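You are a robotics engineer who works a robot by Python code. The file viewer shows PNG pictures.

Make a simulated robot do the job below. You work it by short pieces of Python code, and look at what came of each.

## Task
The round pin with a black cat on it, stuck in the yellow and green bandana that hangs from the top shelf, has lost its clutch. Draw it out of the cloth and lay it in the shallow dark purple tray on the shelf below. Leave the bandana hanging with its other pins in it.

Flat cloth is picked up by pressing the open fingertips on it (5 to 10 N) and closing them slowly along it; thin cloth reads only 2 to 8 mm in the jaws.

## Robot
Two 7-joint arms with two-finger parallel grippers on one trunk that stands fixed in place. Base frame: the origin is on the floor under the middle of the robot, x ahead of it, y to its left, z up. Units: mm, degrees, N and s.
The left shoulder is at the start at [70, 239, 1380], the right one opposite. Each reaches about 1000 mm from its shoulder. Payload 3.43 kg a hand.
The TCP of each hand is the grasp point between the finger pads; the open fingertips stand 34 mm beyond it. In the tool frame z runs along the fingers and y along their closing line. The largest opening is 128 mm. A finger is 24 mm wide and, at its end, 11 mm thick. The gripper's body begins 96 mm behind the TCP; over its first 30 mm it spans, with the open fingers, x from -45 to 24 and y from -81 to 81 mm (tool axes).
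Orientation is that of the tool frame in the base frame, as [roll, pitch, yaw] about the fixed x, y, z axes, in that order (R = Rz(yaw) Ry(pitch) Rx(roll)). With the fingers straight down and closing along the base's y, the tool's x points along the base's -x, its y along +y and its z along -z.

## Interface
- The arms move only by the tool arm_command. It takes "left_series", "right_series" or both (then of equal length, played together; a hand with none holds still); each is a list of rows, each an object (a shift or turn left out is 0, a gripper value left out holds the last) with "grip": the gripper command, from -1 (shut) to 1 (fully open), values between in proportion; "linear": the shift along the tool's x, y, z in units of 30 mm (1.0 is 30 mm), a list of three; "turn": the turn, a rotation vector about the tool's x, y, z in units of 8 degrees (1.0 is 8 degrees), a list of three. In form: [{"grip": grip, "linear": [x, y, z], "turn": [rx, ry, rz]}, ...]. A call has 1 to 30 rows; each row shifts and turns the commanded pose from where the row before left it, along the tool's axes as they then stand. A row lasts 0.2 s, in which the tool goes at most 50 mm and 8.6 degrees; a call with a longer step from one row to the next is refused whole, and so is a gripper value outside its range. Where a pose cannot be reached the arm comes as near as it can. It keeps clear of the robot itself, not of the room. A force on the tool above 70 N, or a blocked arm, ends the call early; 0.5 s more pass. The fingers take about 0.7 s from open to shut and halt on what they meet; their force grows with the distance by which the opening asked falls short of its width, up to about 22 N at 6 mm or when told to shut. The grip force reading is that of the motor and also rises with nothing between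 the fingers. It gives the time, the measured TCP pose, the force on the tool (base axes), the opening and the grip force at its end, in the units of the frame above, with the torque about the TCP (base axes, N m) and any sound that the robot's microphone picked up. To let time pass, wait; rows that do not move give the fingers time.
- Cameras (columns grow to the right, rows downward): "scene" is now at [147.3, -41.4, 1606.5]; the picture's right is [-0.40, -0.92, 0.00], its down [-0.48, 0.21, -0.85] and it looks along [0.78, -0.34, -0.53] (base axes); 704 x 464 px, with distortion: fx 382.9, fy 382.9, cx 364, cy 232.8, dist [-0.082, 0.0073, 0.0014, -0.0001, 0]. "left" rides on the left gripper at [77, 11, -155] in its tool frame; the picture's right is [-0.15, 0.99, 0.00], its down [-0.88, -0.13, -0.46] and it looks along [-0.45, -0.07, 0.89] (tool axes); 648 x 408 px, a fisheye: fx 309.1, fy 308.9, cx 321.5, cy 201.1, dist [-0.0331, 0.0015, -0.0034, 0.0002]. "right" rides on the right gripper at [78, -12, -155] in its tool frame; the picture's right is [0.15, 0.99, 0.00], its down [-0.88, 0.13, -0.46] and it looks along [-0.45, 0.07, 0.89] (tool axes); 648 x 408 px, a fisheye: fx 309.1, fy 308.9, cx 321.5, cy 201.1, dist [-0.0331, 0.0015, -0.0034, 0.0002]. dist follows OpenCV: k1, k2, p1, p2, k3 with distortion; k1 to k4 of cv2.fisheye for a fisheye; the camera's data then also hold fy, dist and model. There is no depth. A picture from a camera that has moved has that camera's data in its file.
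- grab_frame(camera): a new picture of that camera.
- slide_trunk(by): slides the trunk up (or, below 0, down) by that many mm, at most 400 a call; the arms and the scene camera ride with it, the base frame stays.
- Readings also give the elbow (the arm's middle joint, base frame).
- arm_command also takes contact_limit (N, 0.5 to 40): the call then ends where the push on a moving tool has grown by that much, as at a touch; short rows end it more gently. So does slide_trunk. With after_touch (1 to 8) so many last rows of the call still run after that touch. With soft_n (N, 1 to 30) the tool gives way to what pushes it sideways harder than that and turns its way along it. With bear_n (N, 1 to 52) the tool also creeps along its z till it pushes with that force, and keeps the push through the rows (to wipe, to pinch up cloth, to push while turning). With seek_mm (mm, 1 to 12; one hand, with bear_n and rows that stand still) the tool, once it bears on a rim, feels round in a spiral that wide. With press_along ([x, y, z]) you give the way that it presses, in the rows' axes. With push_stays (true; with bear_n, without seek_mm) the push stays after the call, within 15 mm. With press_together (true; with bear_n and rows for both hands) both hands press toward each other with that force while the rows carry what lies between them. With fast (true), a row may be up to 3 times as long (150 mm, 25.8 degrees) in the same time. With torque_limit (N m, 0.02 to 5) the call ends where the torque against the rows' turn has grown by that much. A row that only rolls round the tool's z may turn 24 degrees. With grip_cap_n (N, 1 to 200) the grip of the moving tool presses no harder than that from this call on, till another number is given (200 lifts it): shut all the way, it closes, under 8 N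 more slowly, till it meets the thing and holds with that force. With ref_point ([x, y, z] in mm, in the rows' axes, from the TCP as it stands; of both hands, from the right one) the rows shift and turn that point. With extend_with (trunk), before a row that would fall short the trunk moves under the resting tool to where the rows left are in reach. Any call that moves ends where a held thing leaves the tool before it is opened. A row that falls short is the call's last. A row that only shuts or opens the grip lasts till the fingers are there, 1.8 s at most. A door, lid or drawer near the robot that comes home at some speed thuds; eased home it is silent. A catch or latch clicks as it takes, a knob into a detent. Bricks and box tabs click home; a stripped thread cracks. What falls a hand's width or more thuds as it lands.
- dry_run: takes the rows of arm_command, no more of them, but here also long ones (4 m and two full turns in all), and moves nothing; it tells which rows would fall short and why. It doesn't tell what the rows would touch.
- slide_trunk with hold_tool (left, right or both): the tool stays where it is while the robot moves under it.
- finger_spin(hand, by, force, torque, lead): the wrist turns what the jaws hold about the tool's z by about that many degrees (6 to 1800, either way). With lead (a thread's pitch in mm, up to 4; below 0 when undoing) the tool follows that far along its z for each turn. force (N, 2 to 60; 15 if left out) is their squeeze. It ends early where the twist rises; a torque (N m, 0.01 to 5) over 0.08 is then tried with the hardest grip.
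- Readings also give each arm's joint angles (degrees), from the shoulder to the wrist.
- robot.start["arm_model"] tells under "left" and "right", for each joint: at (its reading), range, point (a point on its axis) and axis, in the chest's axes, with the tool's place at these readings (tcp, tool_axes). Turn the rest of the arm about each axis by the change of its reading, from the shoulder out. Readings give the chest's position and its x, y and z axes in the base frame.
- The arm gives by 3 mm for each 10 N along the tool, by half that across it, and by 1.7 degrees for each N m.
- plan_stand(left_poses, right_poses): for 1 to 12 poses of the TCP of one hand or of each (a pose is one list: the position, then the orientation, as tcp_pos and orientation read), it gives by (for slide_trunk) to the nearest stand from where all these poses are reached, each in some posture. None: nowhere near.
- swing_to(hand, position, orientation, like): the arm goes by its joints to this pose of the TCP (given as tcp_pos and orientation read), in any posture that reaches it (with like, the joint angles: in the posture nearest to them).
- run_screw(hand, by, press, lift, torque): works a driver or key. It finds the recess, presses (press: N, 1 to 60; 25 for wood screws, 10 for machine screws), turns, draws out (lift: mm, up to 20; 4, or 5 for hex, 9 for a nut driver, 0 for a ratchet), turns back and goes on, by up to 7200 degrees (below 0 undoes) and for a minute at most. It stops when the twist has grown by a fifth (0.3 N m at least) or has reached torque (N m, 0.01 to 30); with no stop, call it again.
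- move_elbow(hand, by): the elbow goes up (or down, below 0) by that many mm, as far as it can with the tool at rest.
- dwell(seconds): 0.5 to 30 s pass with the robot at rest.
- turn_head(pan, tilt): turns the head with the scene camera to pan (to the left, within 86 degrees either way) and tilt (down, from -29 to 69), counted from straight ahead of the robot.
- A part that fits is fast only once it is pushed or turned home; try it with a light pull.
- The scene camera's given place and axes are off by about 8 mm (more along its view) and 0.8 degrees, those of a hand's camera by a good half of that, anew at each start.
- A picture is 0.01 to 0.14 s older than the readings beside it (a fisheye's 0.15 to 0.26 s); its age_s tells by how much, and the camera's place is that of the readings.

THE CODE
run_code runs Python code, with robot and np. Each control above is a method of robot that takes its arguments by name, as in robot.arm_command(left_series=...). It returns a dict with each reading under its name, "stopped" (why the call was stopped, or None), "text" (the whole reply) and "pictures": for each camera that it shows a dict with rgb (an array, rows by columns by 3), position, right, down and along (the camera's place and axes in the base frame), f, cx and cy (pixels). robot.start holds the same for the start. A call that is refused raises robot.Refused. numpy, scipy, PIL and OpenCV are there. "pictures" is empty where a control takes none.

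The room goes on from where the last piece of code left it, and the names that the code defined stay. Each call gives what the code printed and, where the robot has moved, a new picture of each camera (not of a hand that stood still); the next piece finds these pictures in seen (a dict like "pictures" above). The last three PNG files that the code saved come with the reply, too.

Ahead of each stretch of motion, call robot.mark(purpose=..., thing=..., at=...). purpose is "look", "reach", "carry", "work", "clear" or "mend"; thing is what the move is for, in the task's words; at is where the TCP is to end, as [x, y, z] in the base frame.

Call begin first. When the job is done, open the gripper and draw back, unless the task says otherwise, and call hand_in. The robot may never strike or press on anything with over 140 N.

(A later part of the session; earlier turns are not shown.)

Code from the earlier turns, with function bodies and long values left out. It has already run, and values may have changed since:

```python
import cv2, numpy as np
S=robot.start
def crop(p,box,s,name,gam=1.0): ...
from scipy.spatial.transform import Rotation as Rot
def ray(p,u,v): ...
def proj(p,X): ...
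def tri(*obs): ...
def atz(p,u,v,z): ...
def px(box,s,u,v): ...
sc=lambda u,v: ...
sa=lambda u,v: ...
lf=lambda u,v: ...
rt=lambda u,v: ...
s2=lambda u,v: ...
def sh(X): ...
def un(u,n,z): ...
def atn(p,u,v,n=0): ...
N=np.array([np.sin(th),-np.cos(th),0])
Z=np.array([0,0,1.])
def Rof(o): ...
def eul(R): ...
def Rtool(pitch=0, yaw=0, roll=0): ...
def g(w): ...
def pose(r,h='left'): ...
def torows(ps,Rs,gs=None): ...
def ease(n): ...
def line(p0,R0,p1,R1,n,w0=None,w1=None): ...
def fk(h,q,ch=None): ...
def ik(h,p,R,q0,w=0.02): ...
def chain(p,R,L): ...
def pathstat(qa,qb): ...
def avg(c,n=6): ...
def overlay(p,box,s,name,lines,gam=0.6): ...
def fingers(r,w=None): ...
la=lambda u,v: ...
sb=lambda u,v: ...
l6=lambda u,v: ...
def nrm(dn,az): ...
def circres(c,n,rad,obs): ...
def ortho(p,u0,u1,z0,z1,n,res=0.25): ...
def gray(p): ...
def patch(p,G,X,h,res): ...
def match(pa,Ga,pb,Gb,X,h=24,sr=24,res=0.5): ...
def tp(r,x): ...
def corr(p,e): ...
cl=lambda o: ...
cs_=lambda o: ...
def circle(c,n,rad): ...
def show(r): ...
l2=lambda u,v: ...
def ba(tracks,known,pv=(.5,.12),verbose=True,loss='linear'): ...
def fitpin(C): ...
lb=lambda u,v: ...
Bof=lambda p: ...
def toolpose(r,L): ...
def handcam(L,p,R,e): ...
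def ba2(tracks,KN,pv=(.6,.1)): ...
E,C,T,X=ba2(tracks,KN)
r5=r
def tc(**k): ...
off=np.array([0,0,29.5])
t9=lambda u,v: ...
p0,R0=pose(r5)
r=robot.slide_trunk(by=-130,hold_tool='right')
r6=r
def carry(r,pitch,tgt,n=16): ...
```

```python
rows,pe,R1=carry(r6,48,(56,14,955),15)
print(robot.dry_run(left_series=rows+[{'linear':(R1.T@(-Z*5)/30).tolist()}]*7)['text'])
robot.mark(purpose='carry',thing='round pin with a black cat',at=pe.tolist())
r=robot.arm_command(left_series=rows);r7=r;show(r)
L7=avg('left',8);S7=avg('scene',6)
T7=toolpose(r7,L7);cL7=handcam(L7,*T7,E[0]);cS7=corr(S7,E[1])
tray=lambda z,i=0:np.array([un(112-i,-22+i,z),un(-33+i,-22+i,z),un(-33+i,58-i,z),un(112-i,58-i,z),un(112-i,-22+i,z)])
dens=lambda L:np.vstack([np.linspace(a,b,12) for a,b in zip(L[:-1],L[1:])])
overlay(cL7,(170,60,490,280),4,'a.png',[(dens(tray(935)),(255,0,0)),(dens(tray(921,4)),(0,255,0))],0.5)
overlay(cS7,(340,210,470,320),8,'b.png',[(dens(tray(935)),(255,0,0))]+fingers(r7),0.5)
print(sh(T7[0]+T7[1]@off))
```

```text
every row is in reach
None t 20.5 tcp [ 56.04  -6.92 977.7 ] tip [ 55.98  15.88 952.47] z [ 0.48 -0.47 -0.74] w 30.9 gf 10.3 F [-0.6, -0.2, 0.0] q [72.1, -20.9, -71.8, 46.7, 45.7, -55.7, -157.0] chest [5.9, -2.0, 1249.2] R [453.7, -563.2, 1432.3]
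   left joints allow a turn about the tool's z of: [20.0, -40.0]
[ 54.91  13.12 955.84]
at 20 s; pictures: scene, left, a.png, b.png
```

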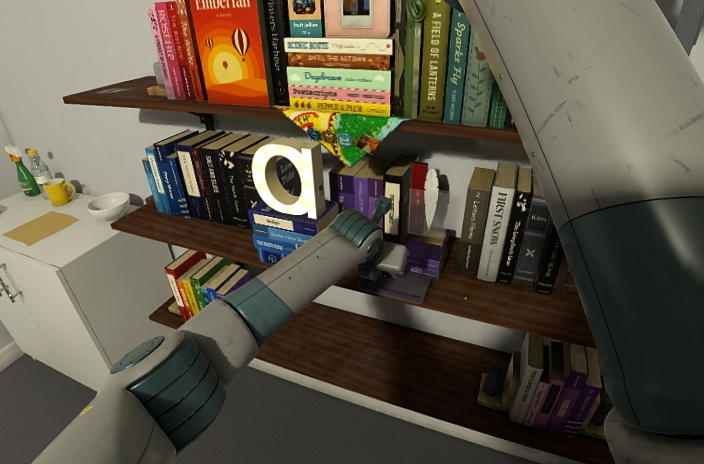

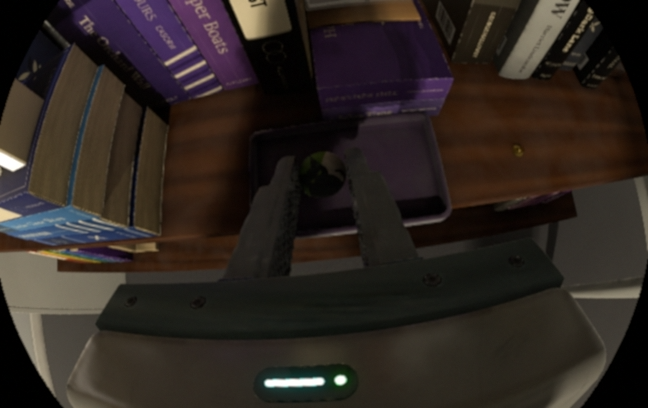

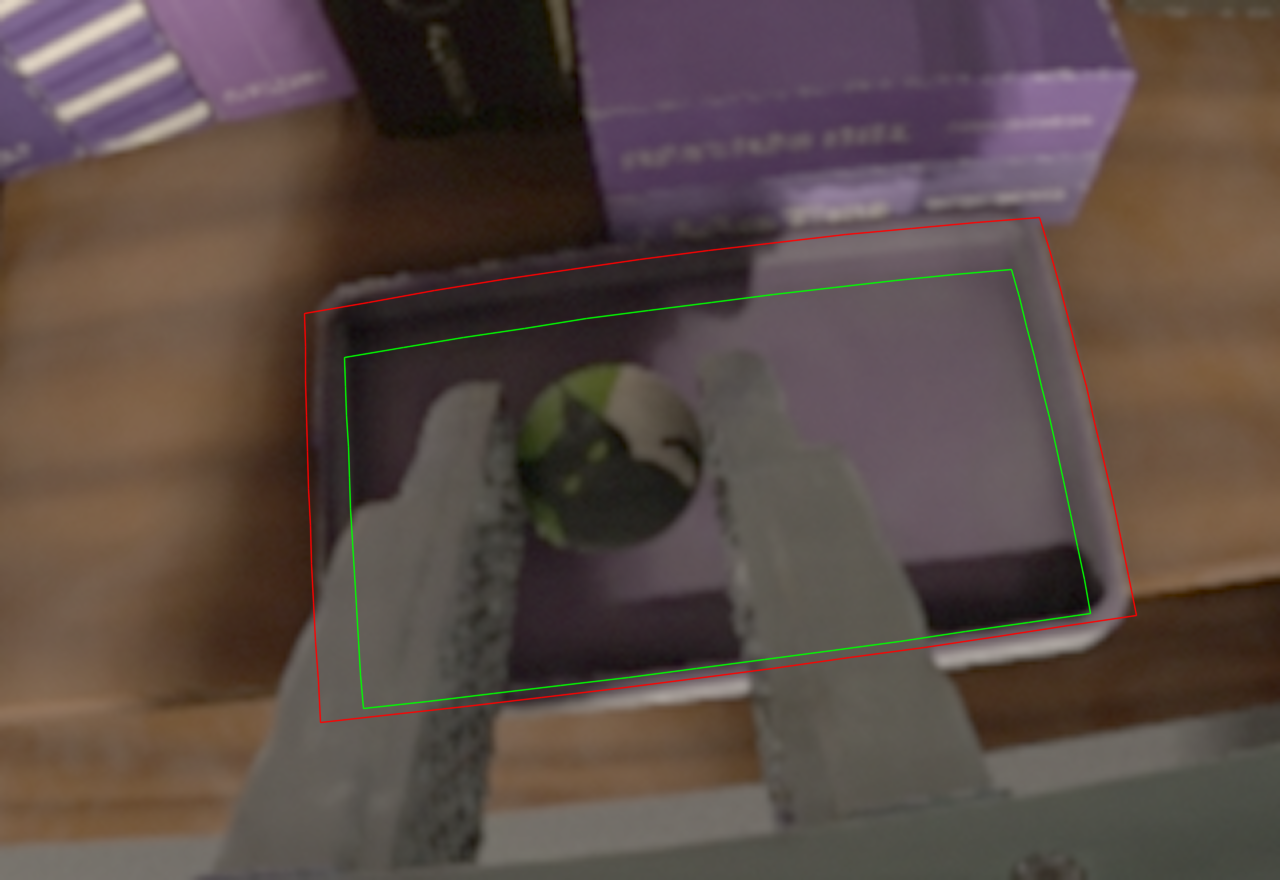

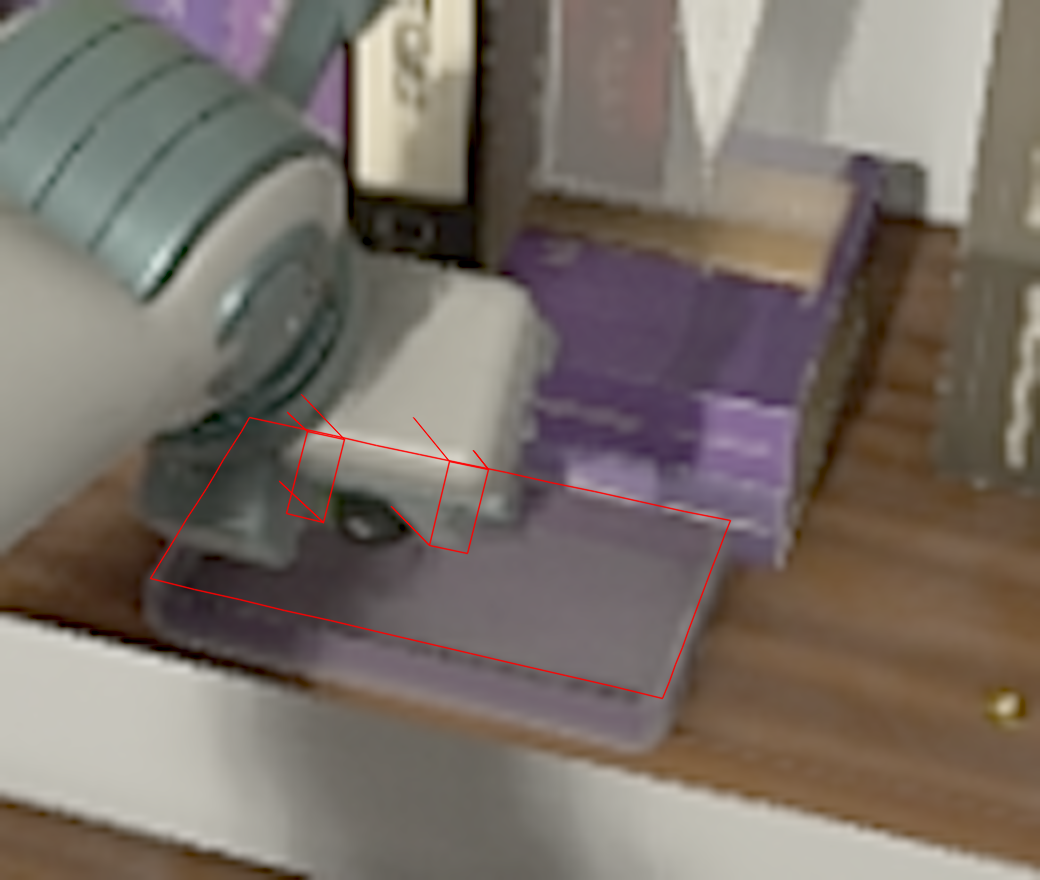

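```python
X_,e=tri((cL7,517.5,151),(cS7,*px((340,210),8,1005,706)));print('clutch',sh(X_),e)
p0,R0=pose(r7)
steps=[2,3.5,4,3.5,2.5,2]+[1.2]*11
rows=[{'linear':(R0.T@(-Z*d)/30).tolist()} for d in steps]
robot.mark(purpose='carry',thing='round pin with a black cat',at=(p0-24*Z).tolist())
r=robot.arm_command(left_series=rows,contact_limit=2);r8=r;show(r)
L8=avg('left',8);S8=avg('scene',6)
T8=toolpose(r8,L8);print(sh(T8[0]+T8[1]@off),r['left_wrist_torque'])
crop(L8,(220,90,480,260),5,'a.png',0.5)
crop(S8,(345,240,445,315),10,'b.png',0.5)
```

```text
clutch [-117.44   26.74  916.29] [0.4, 0.4]
stopped in row 17 (left hand): the force on the tool changed by as much as was asked; the commanded pose now lies on the row's line, as far along as the tool got t 24.7 tcp [ 55.82  -5.29 949.6 ] tip [ 55.78  17.5  924.37] z [ 0.48 -0.47 -0.74] w 30.9 gf 10.9 F [-0.6, 0.5, 1.3] q [71.7, -21.2, -76.5, 44.0, 48.2, -51.2, -156.4] chest [5.5, -1.9, 1249.5] R [453.5, -563.4, 1432.2]
   left joints allow a turn about the tool's z of: [20.0, -40.0]
   stopped in row 17 (left hand): the force on the tool changed by as much as was asked; the commanded pose now lies on the row's line, as far along as the tool got
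[ 55.46  14.21 928.15] [0.01, -0.02, 0.0]
at 25 s; pictures: scene, left, a.png, b.png
```

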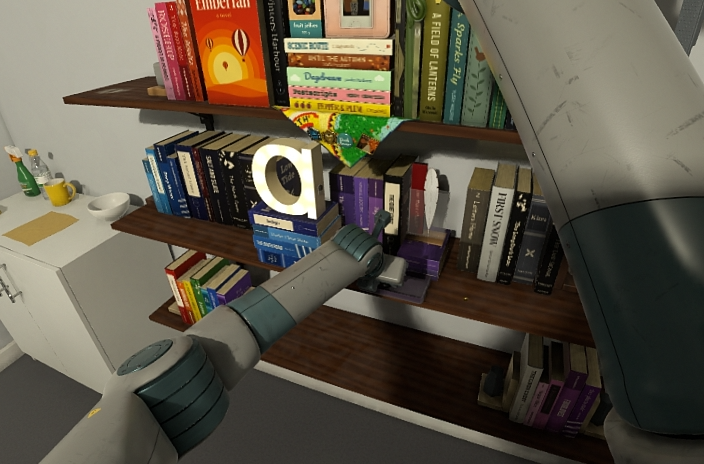

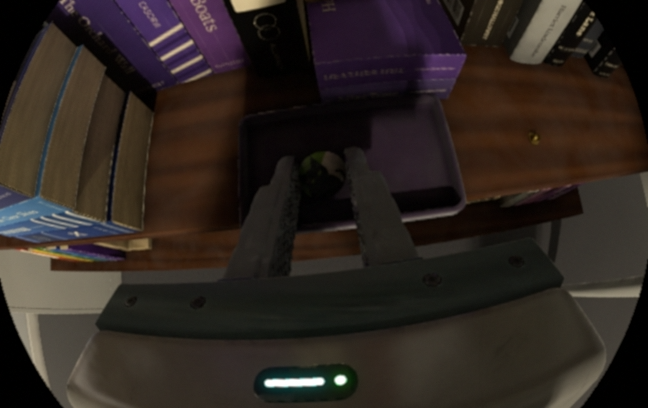

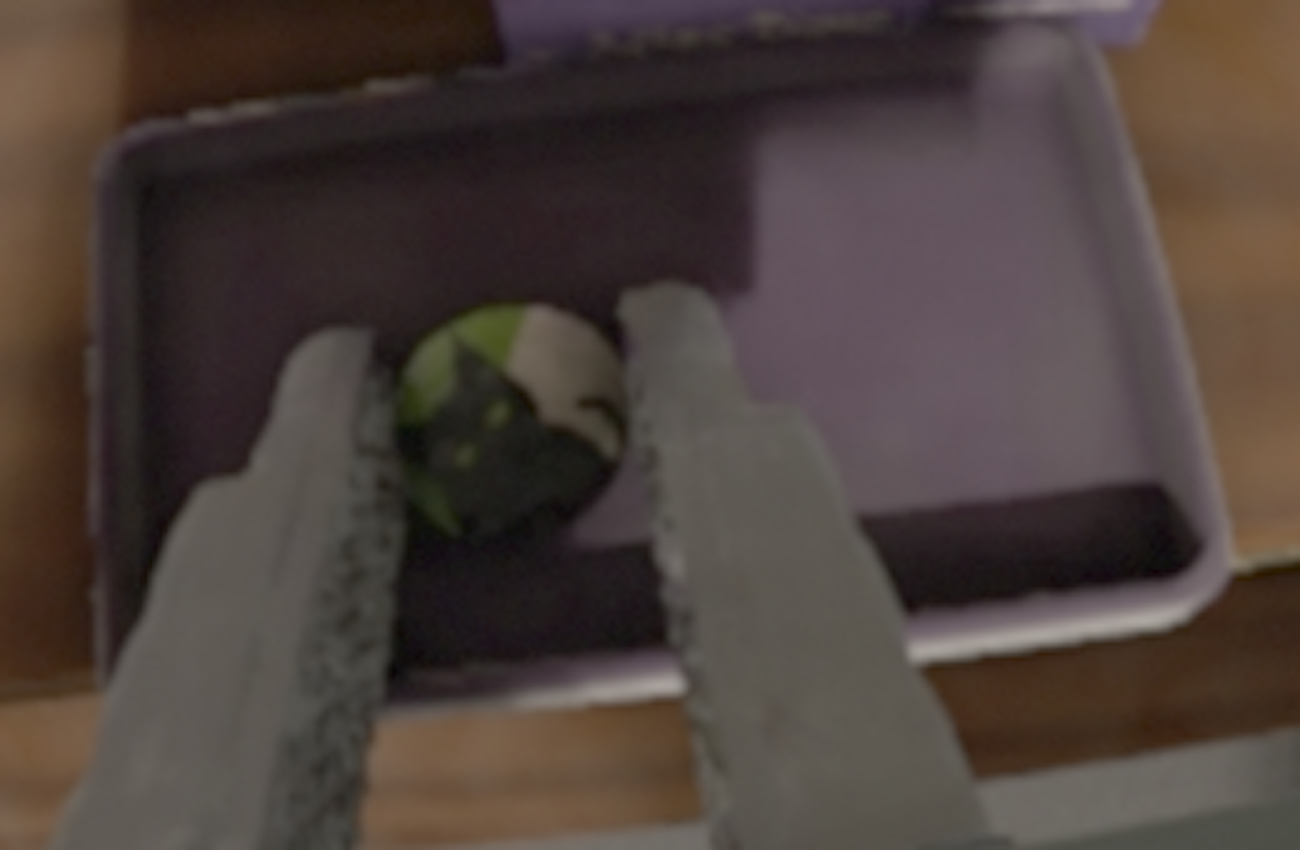

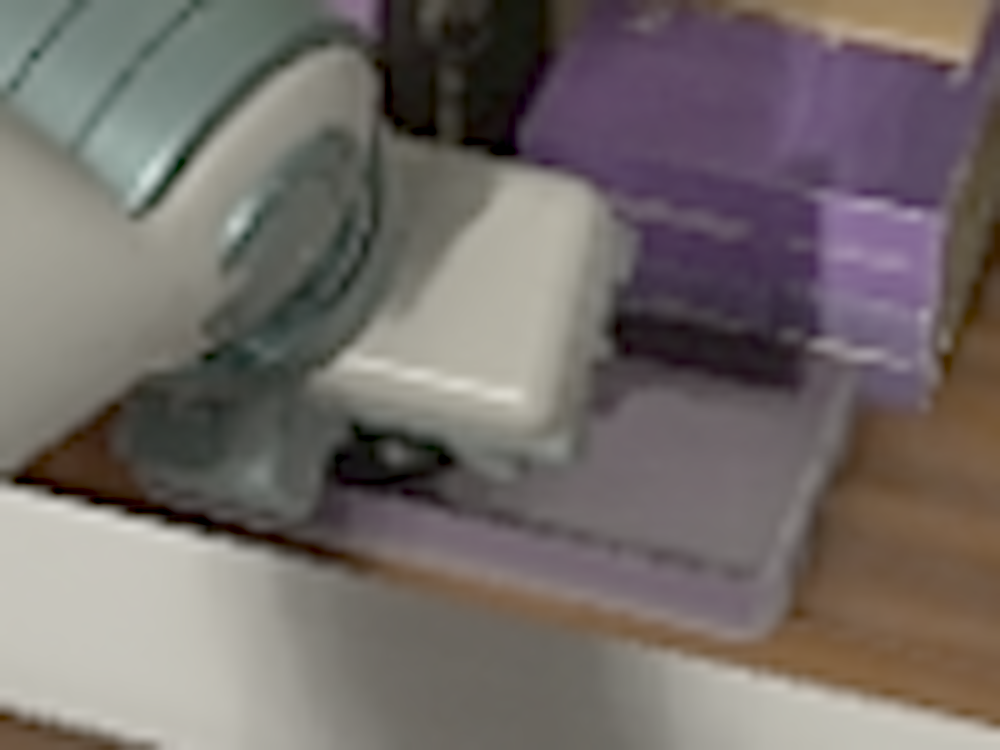

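```python
p0,R0=pose(r8);p1=p0-N*115+Z*105
s=ease(9);ps=[p0+(p1-p0)*x for x in s]
rows=[{'grip':g(46)},{'linear':[0,0,0]}]+torows(ps,[R0]*10,[46+max(0,(x-.35)/.65)*54 for x in s])
print(robot.dry_run(left_series=rows)['text'])
robot.mark(purpose='clear',thing='round pin with a black cat',at=p1.tolist())
r=robot.arm_command(left_series=rows);r9=r;show(r)
L9=avg('left',8);S9=avg('scene',8)
crop(L9,(200,40,460,210),5,'a.png',0.5)
crop(S9,(240,80,480,320),5,'b.png',0.6)
```

```text
every row is in reach
None t 27.7 tcp [  55.99 -119.85 1054.4 ] tip [  56.05  -97.1  1029.13] z [ 0.48 -0.47 -0.74] w 99.9 gf 0.0 F [0.2, -0.1, -0.1] q [75.8, -4.7, -74.6, 85.3, 46.2, -72.7, -137.8] chest [5.9, -1.5, 1249.5] R [453.9, -563.4, 1432.1]
   left joints allow a turn about the tool's z of: [70.0, -130.0]
at 28 s; pictures: scene, left, a.png, b.png
```

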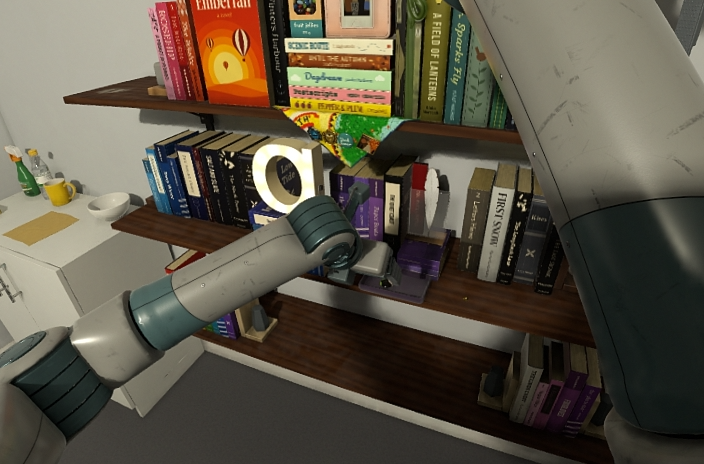

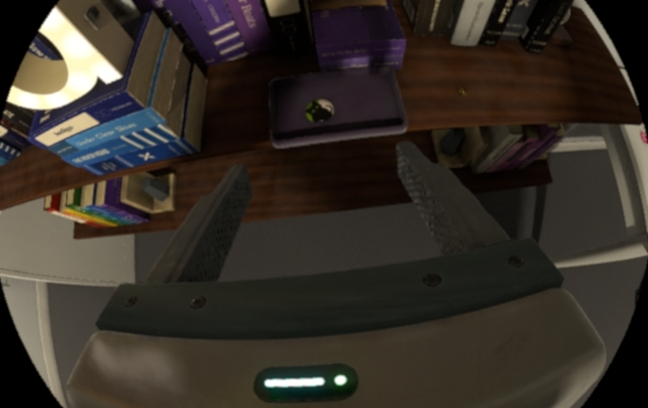

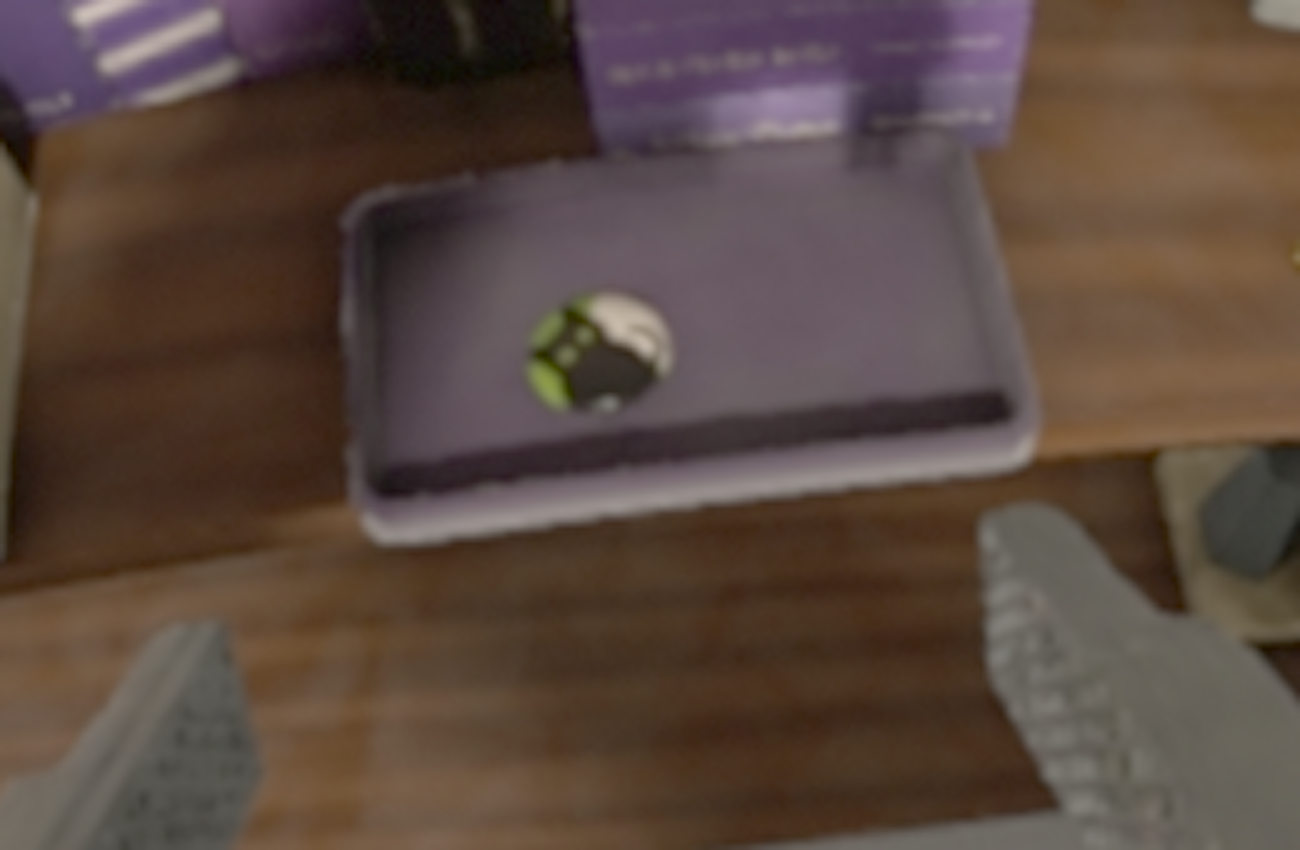

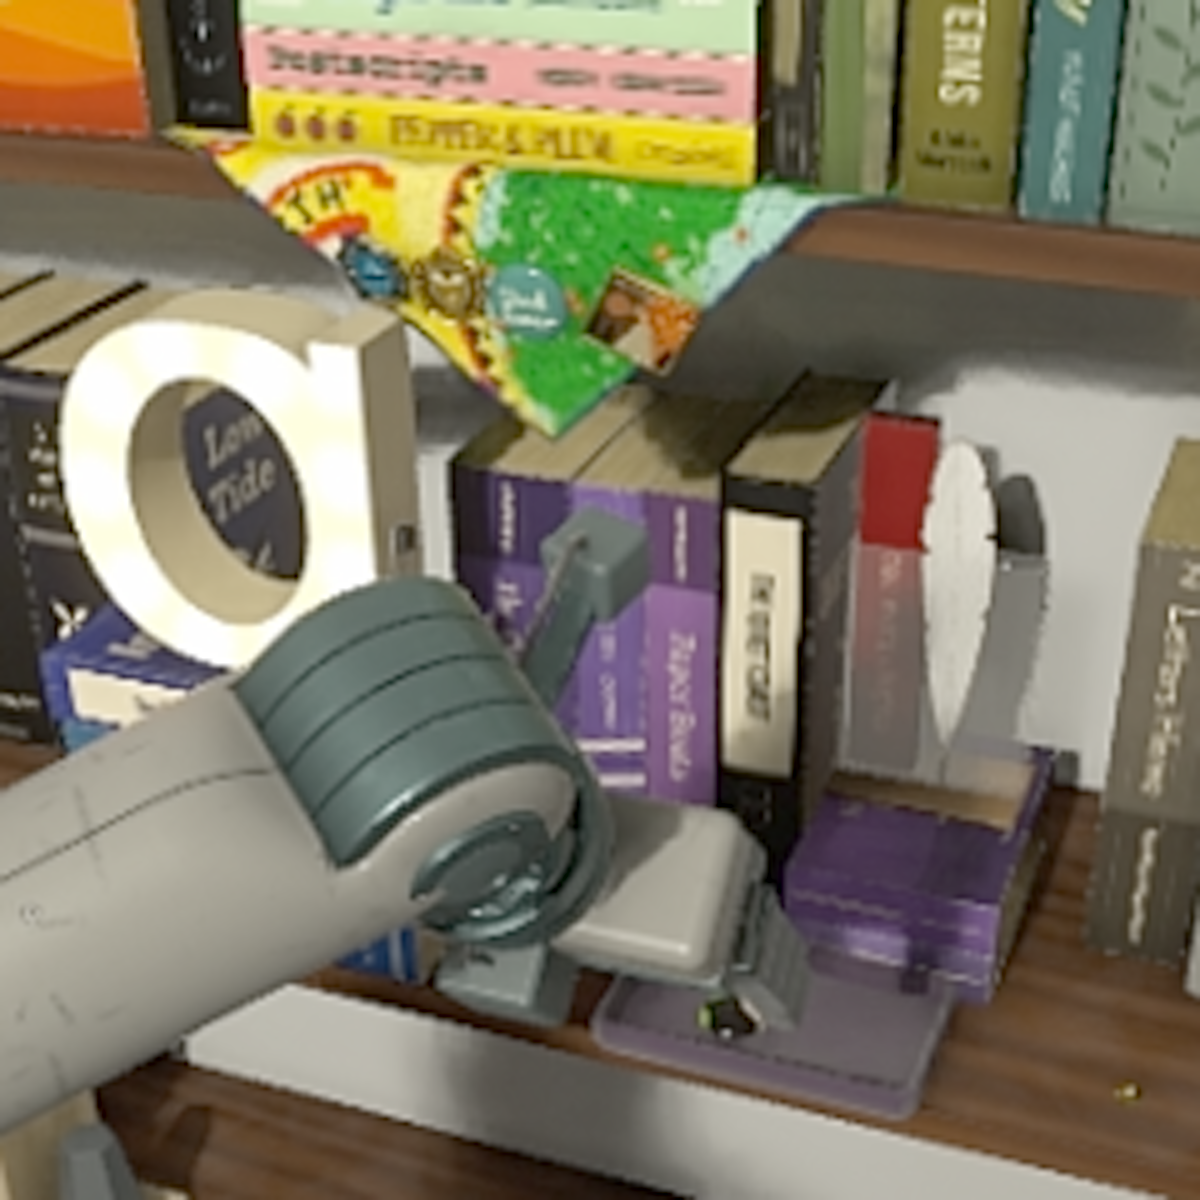

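Request:
hand_in()

```text
Handed in.
```

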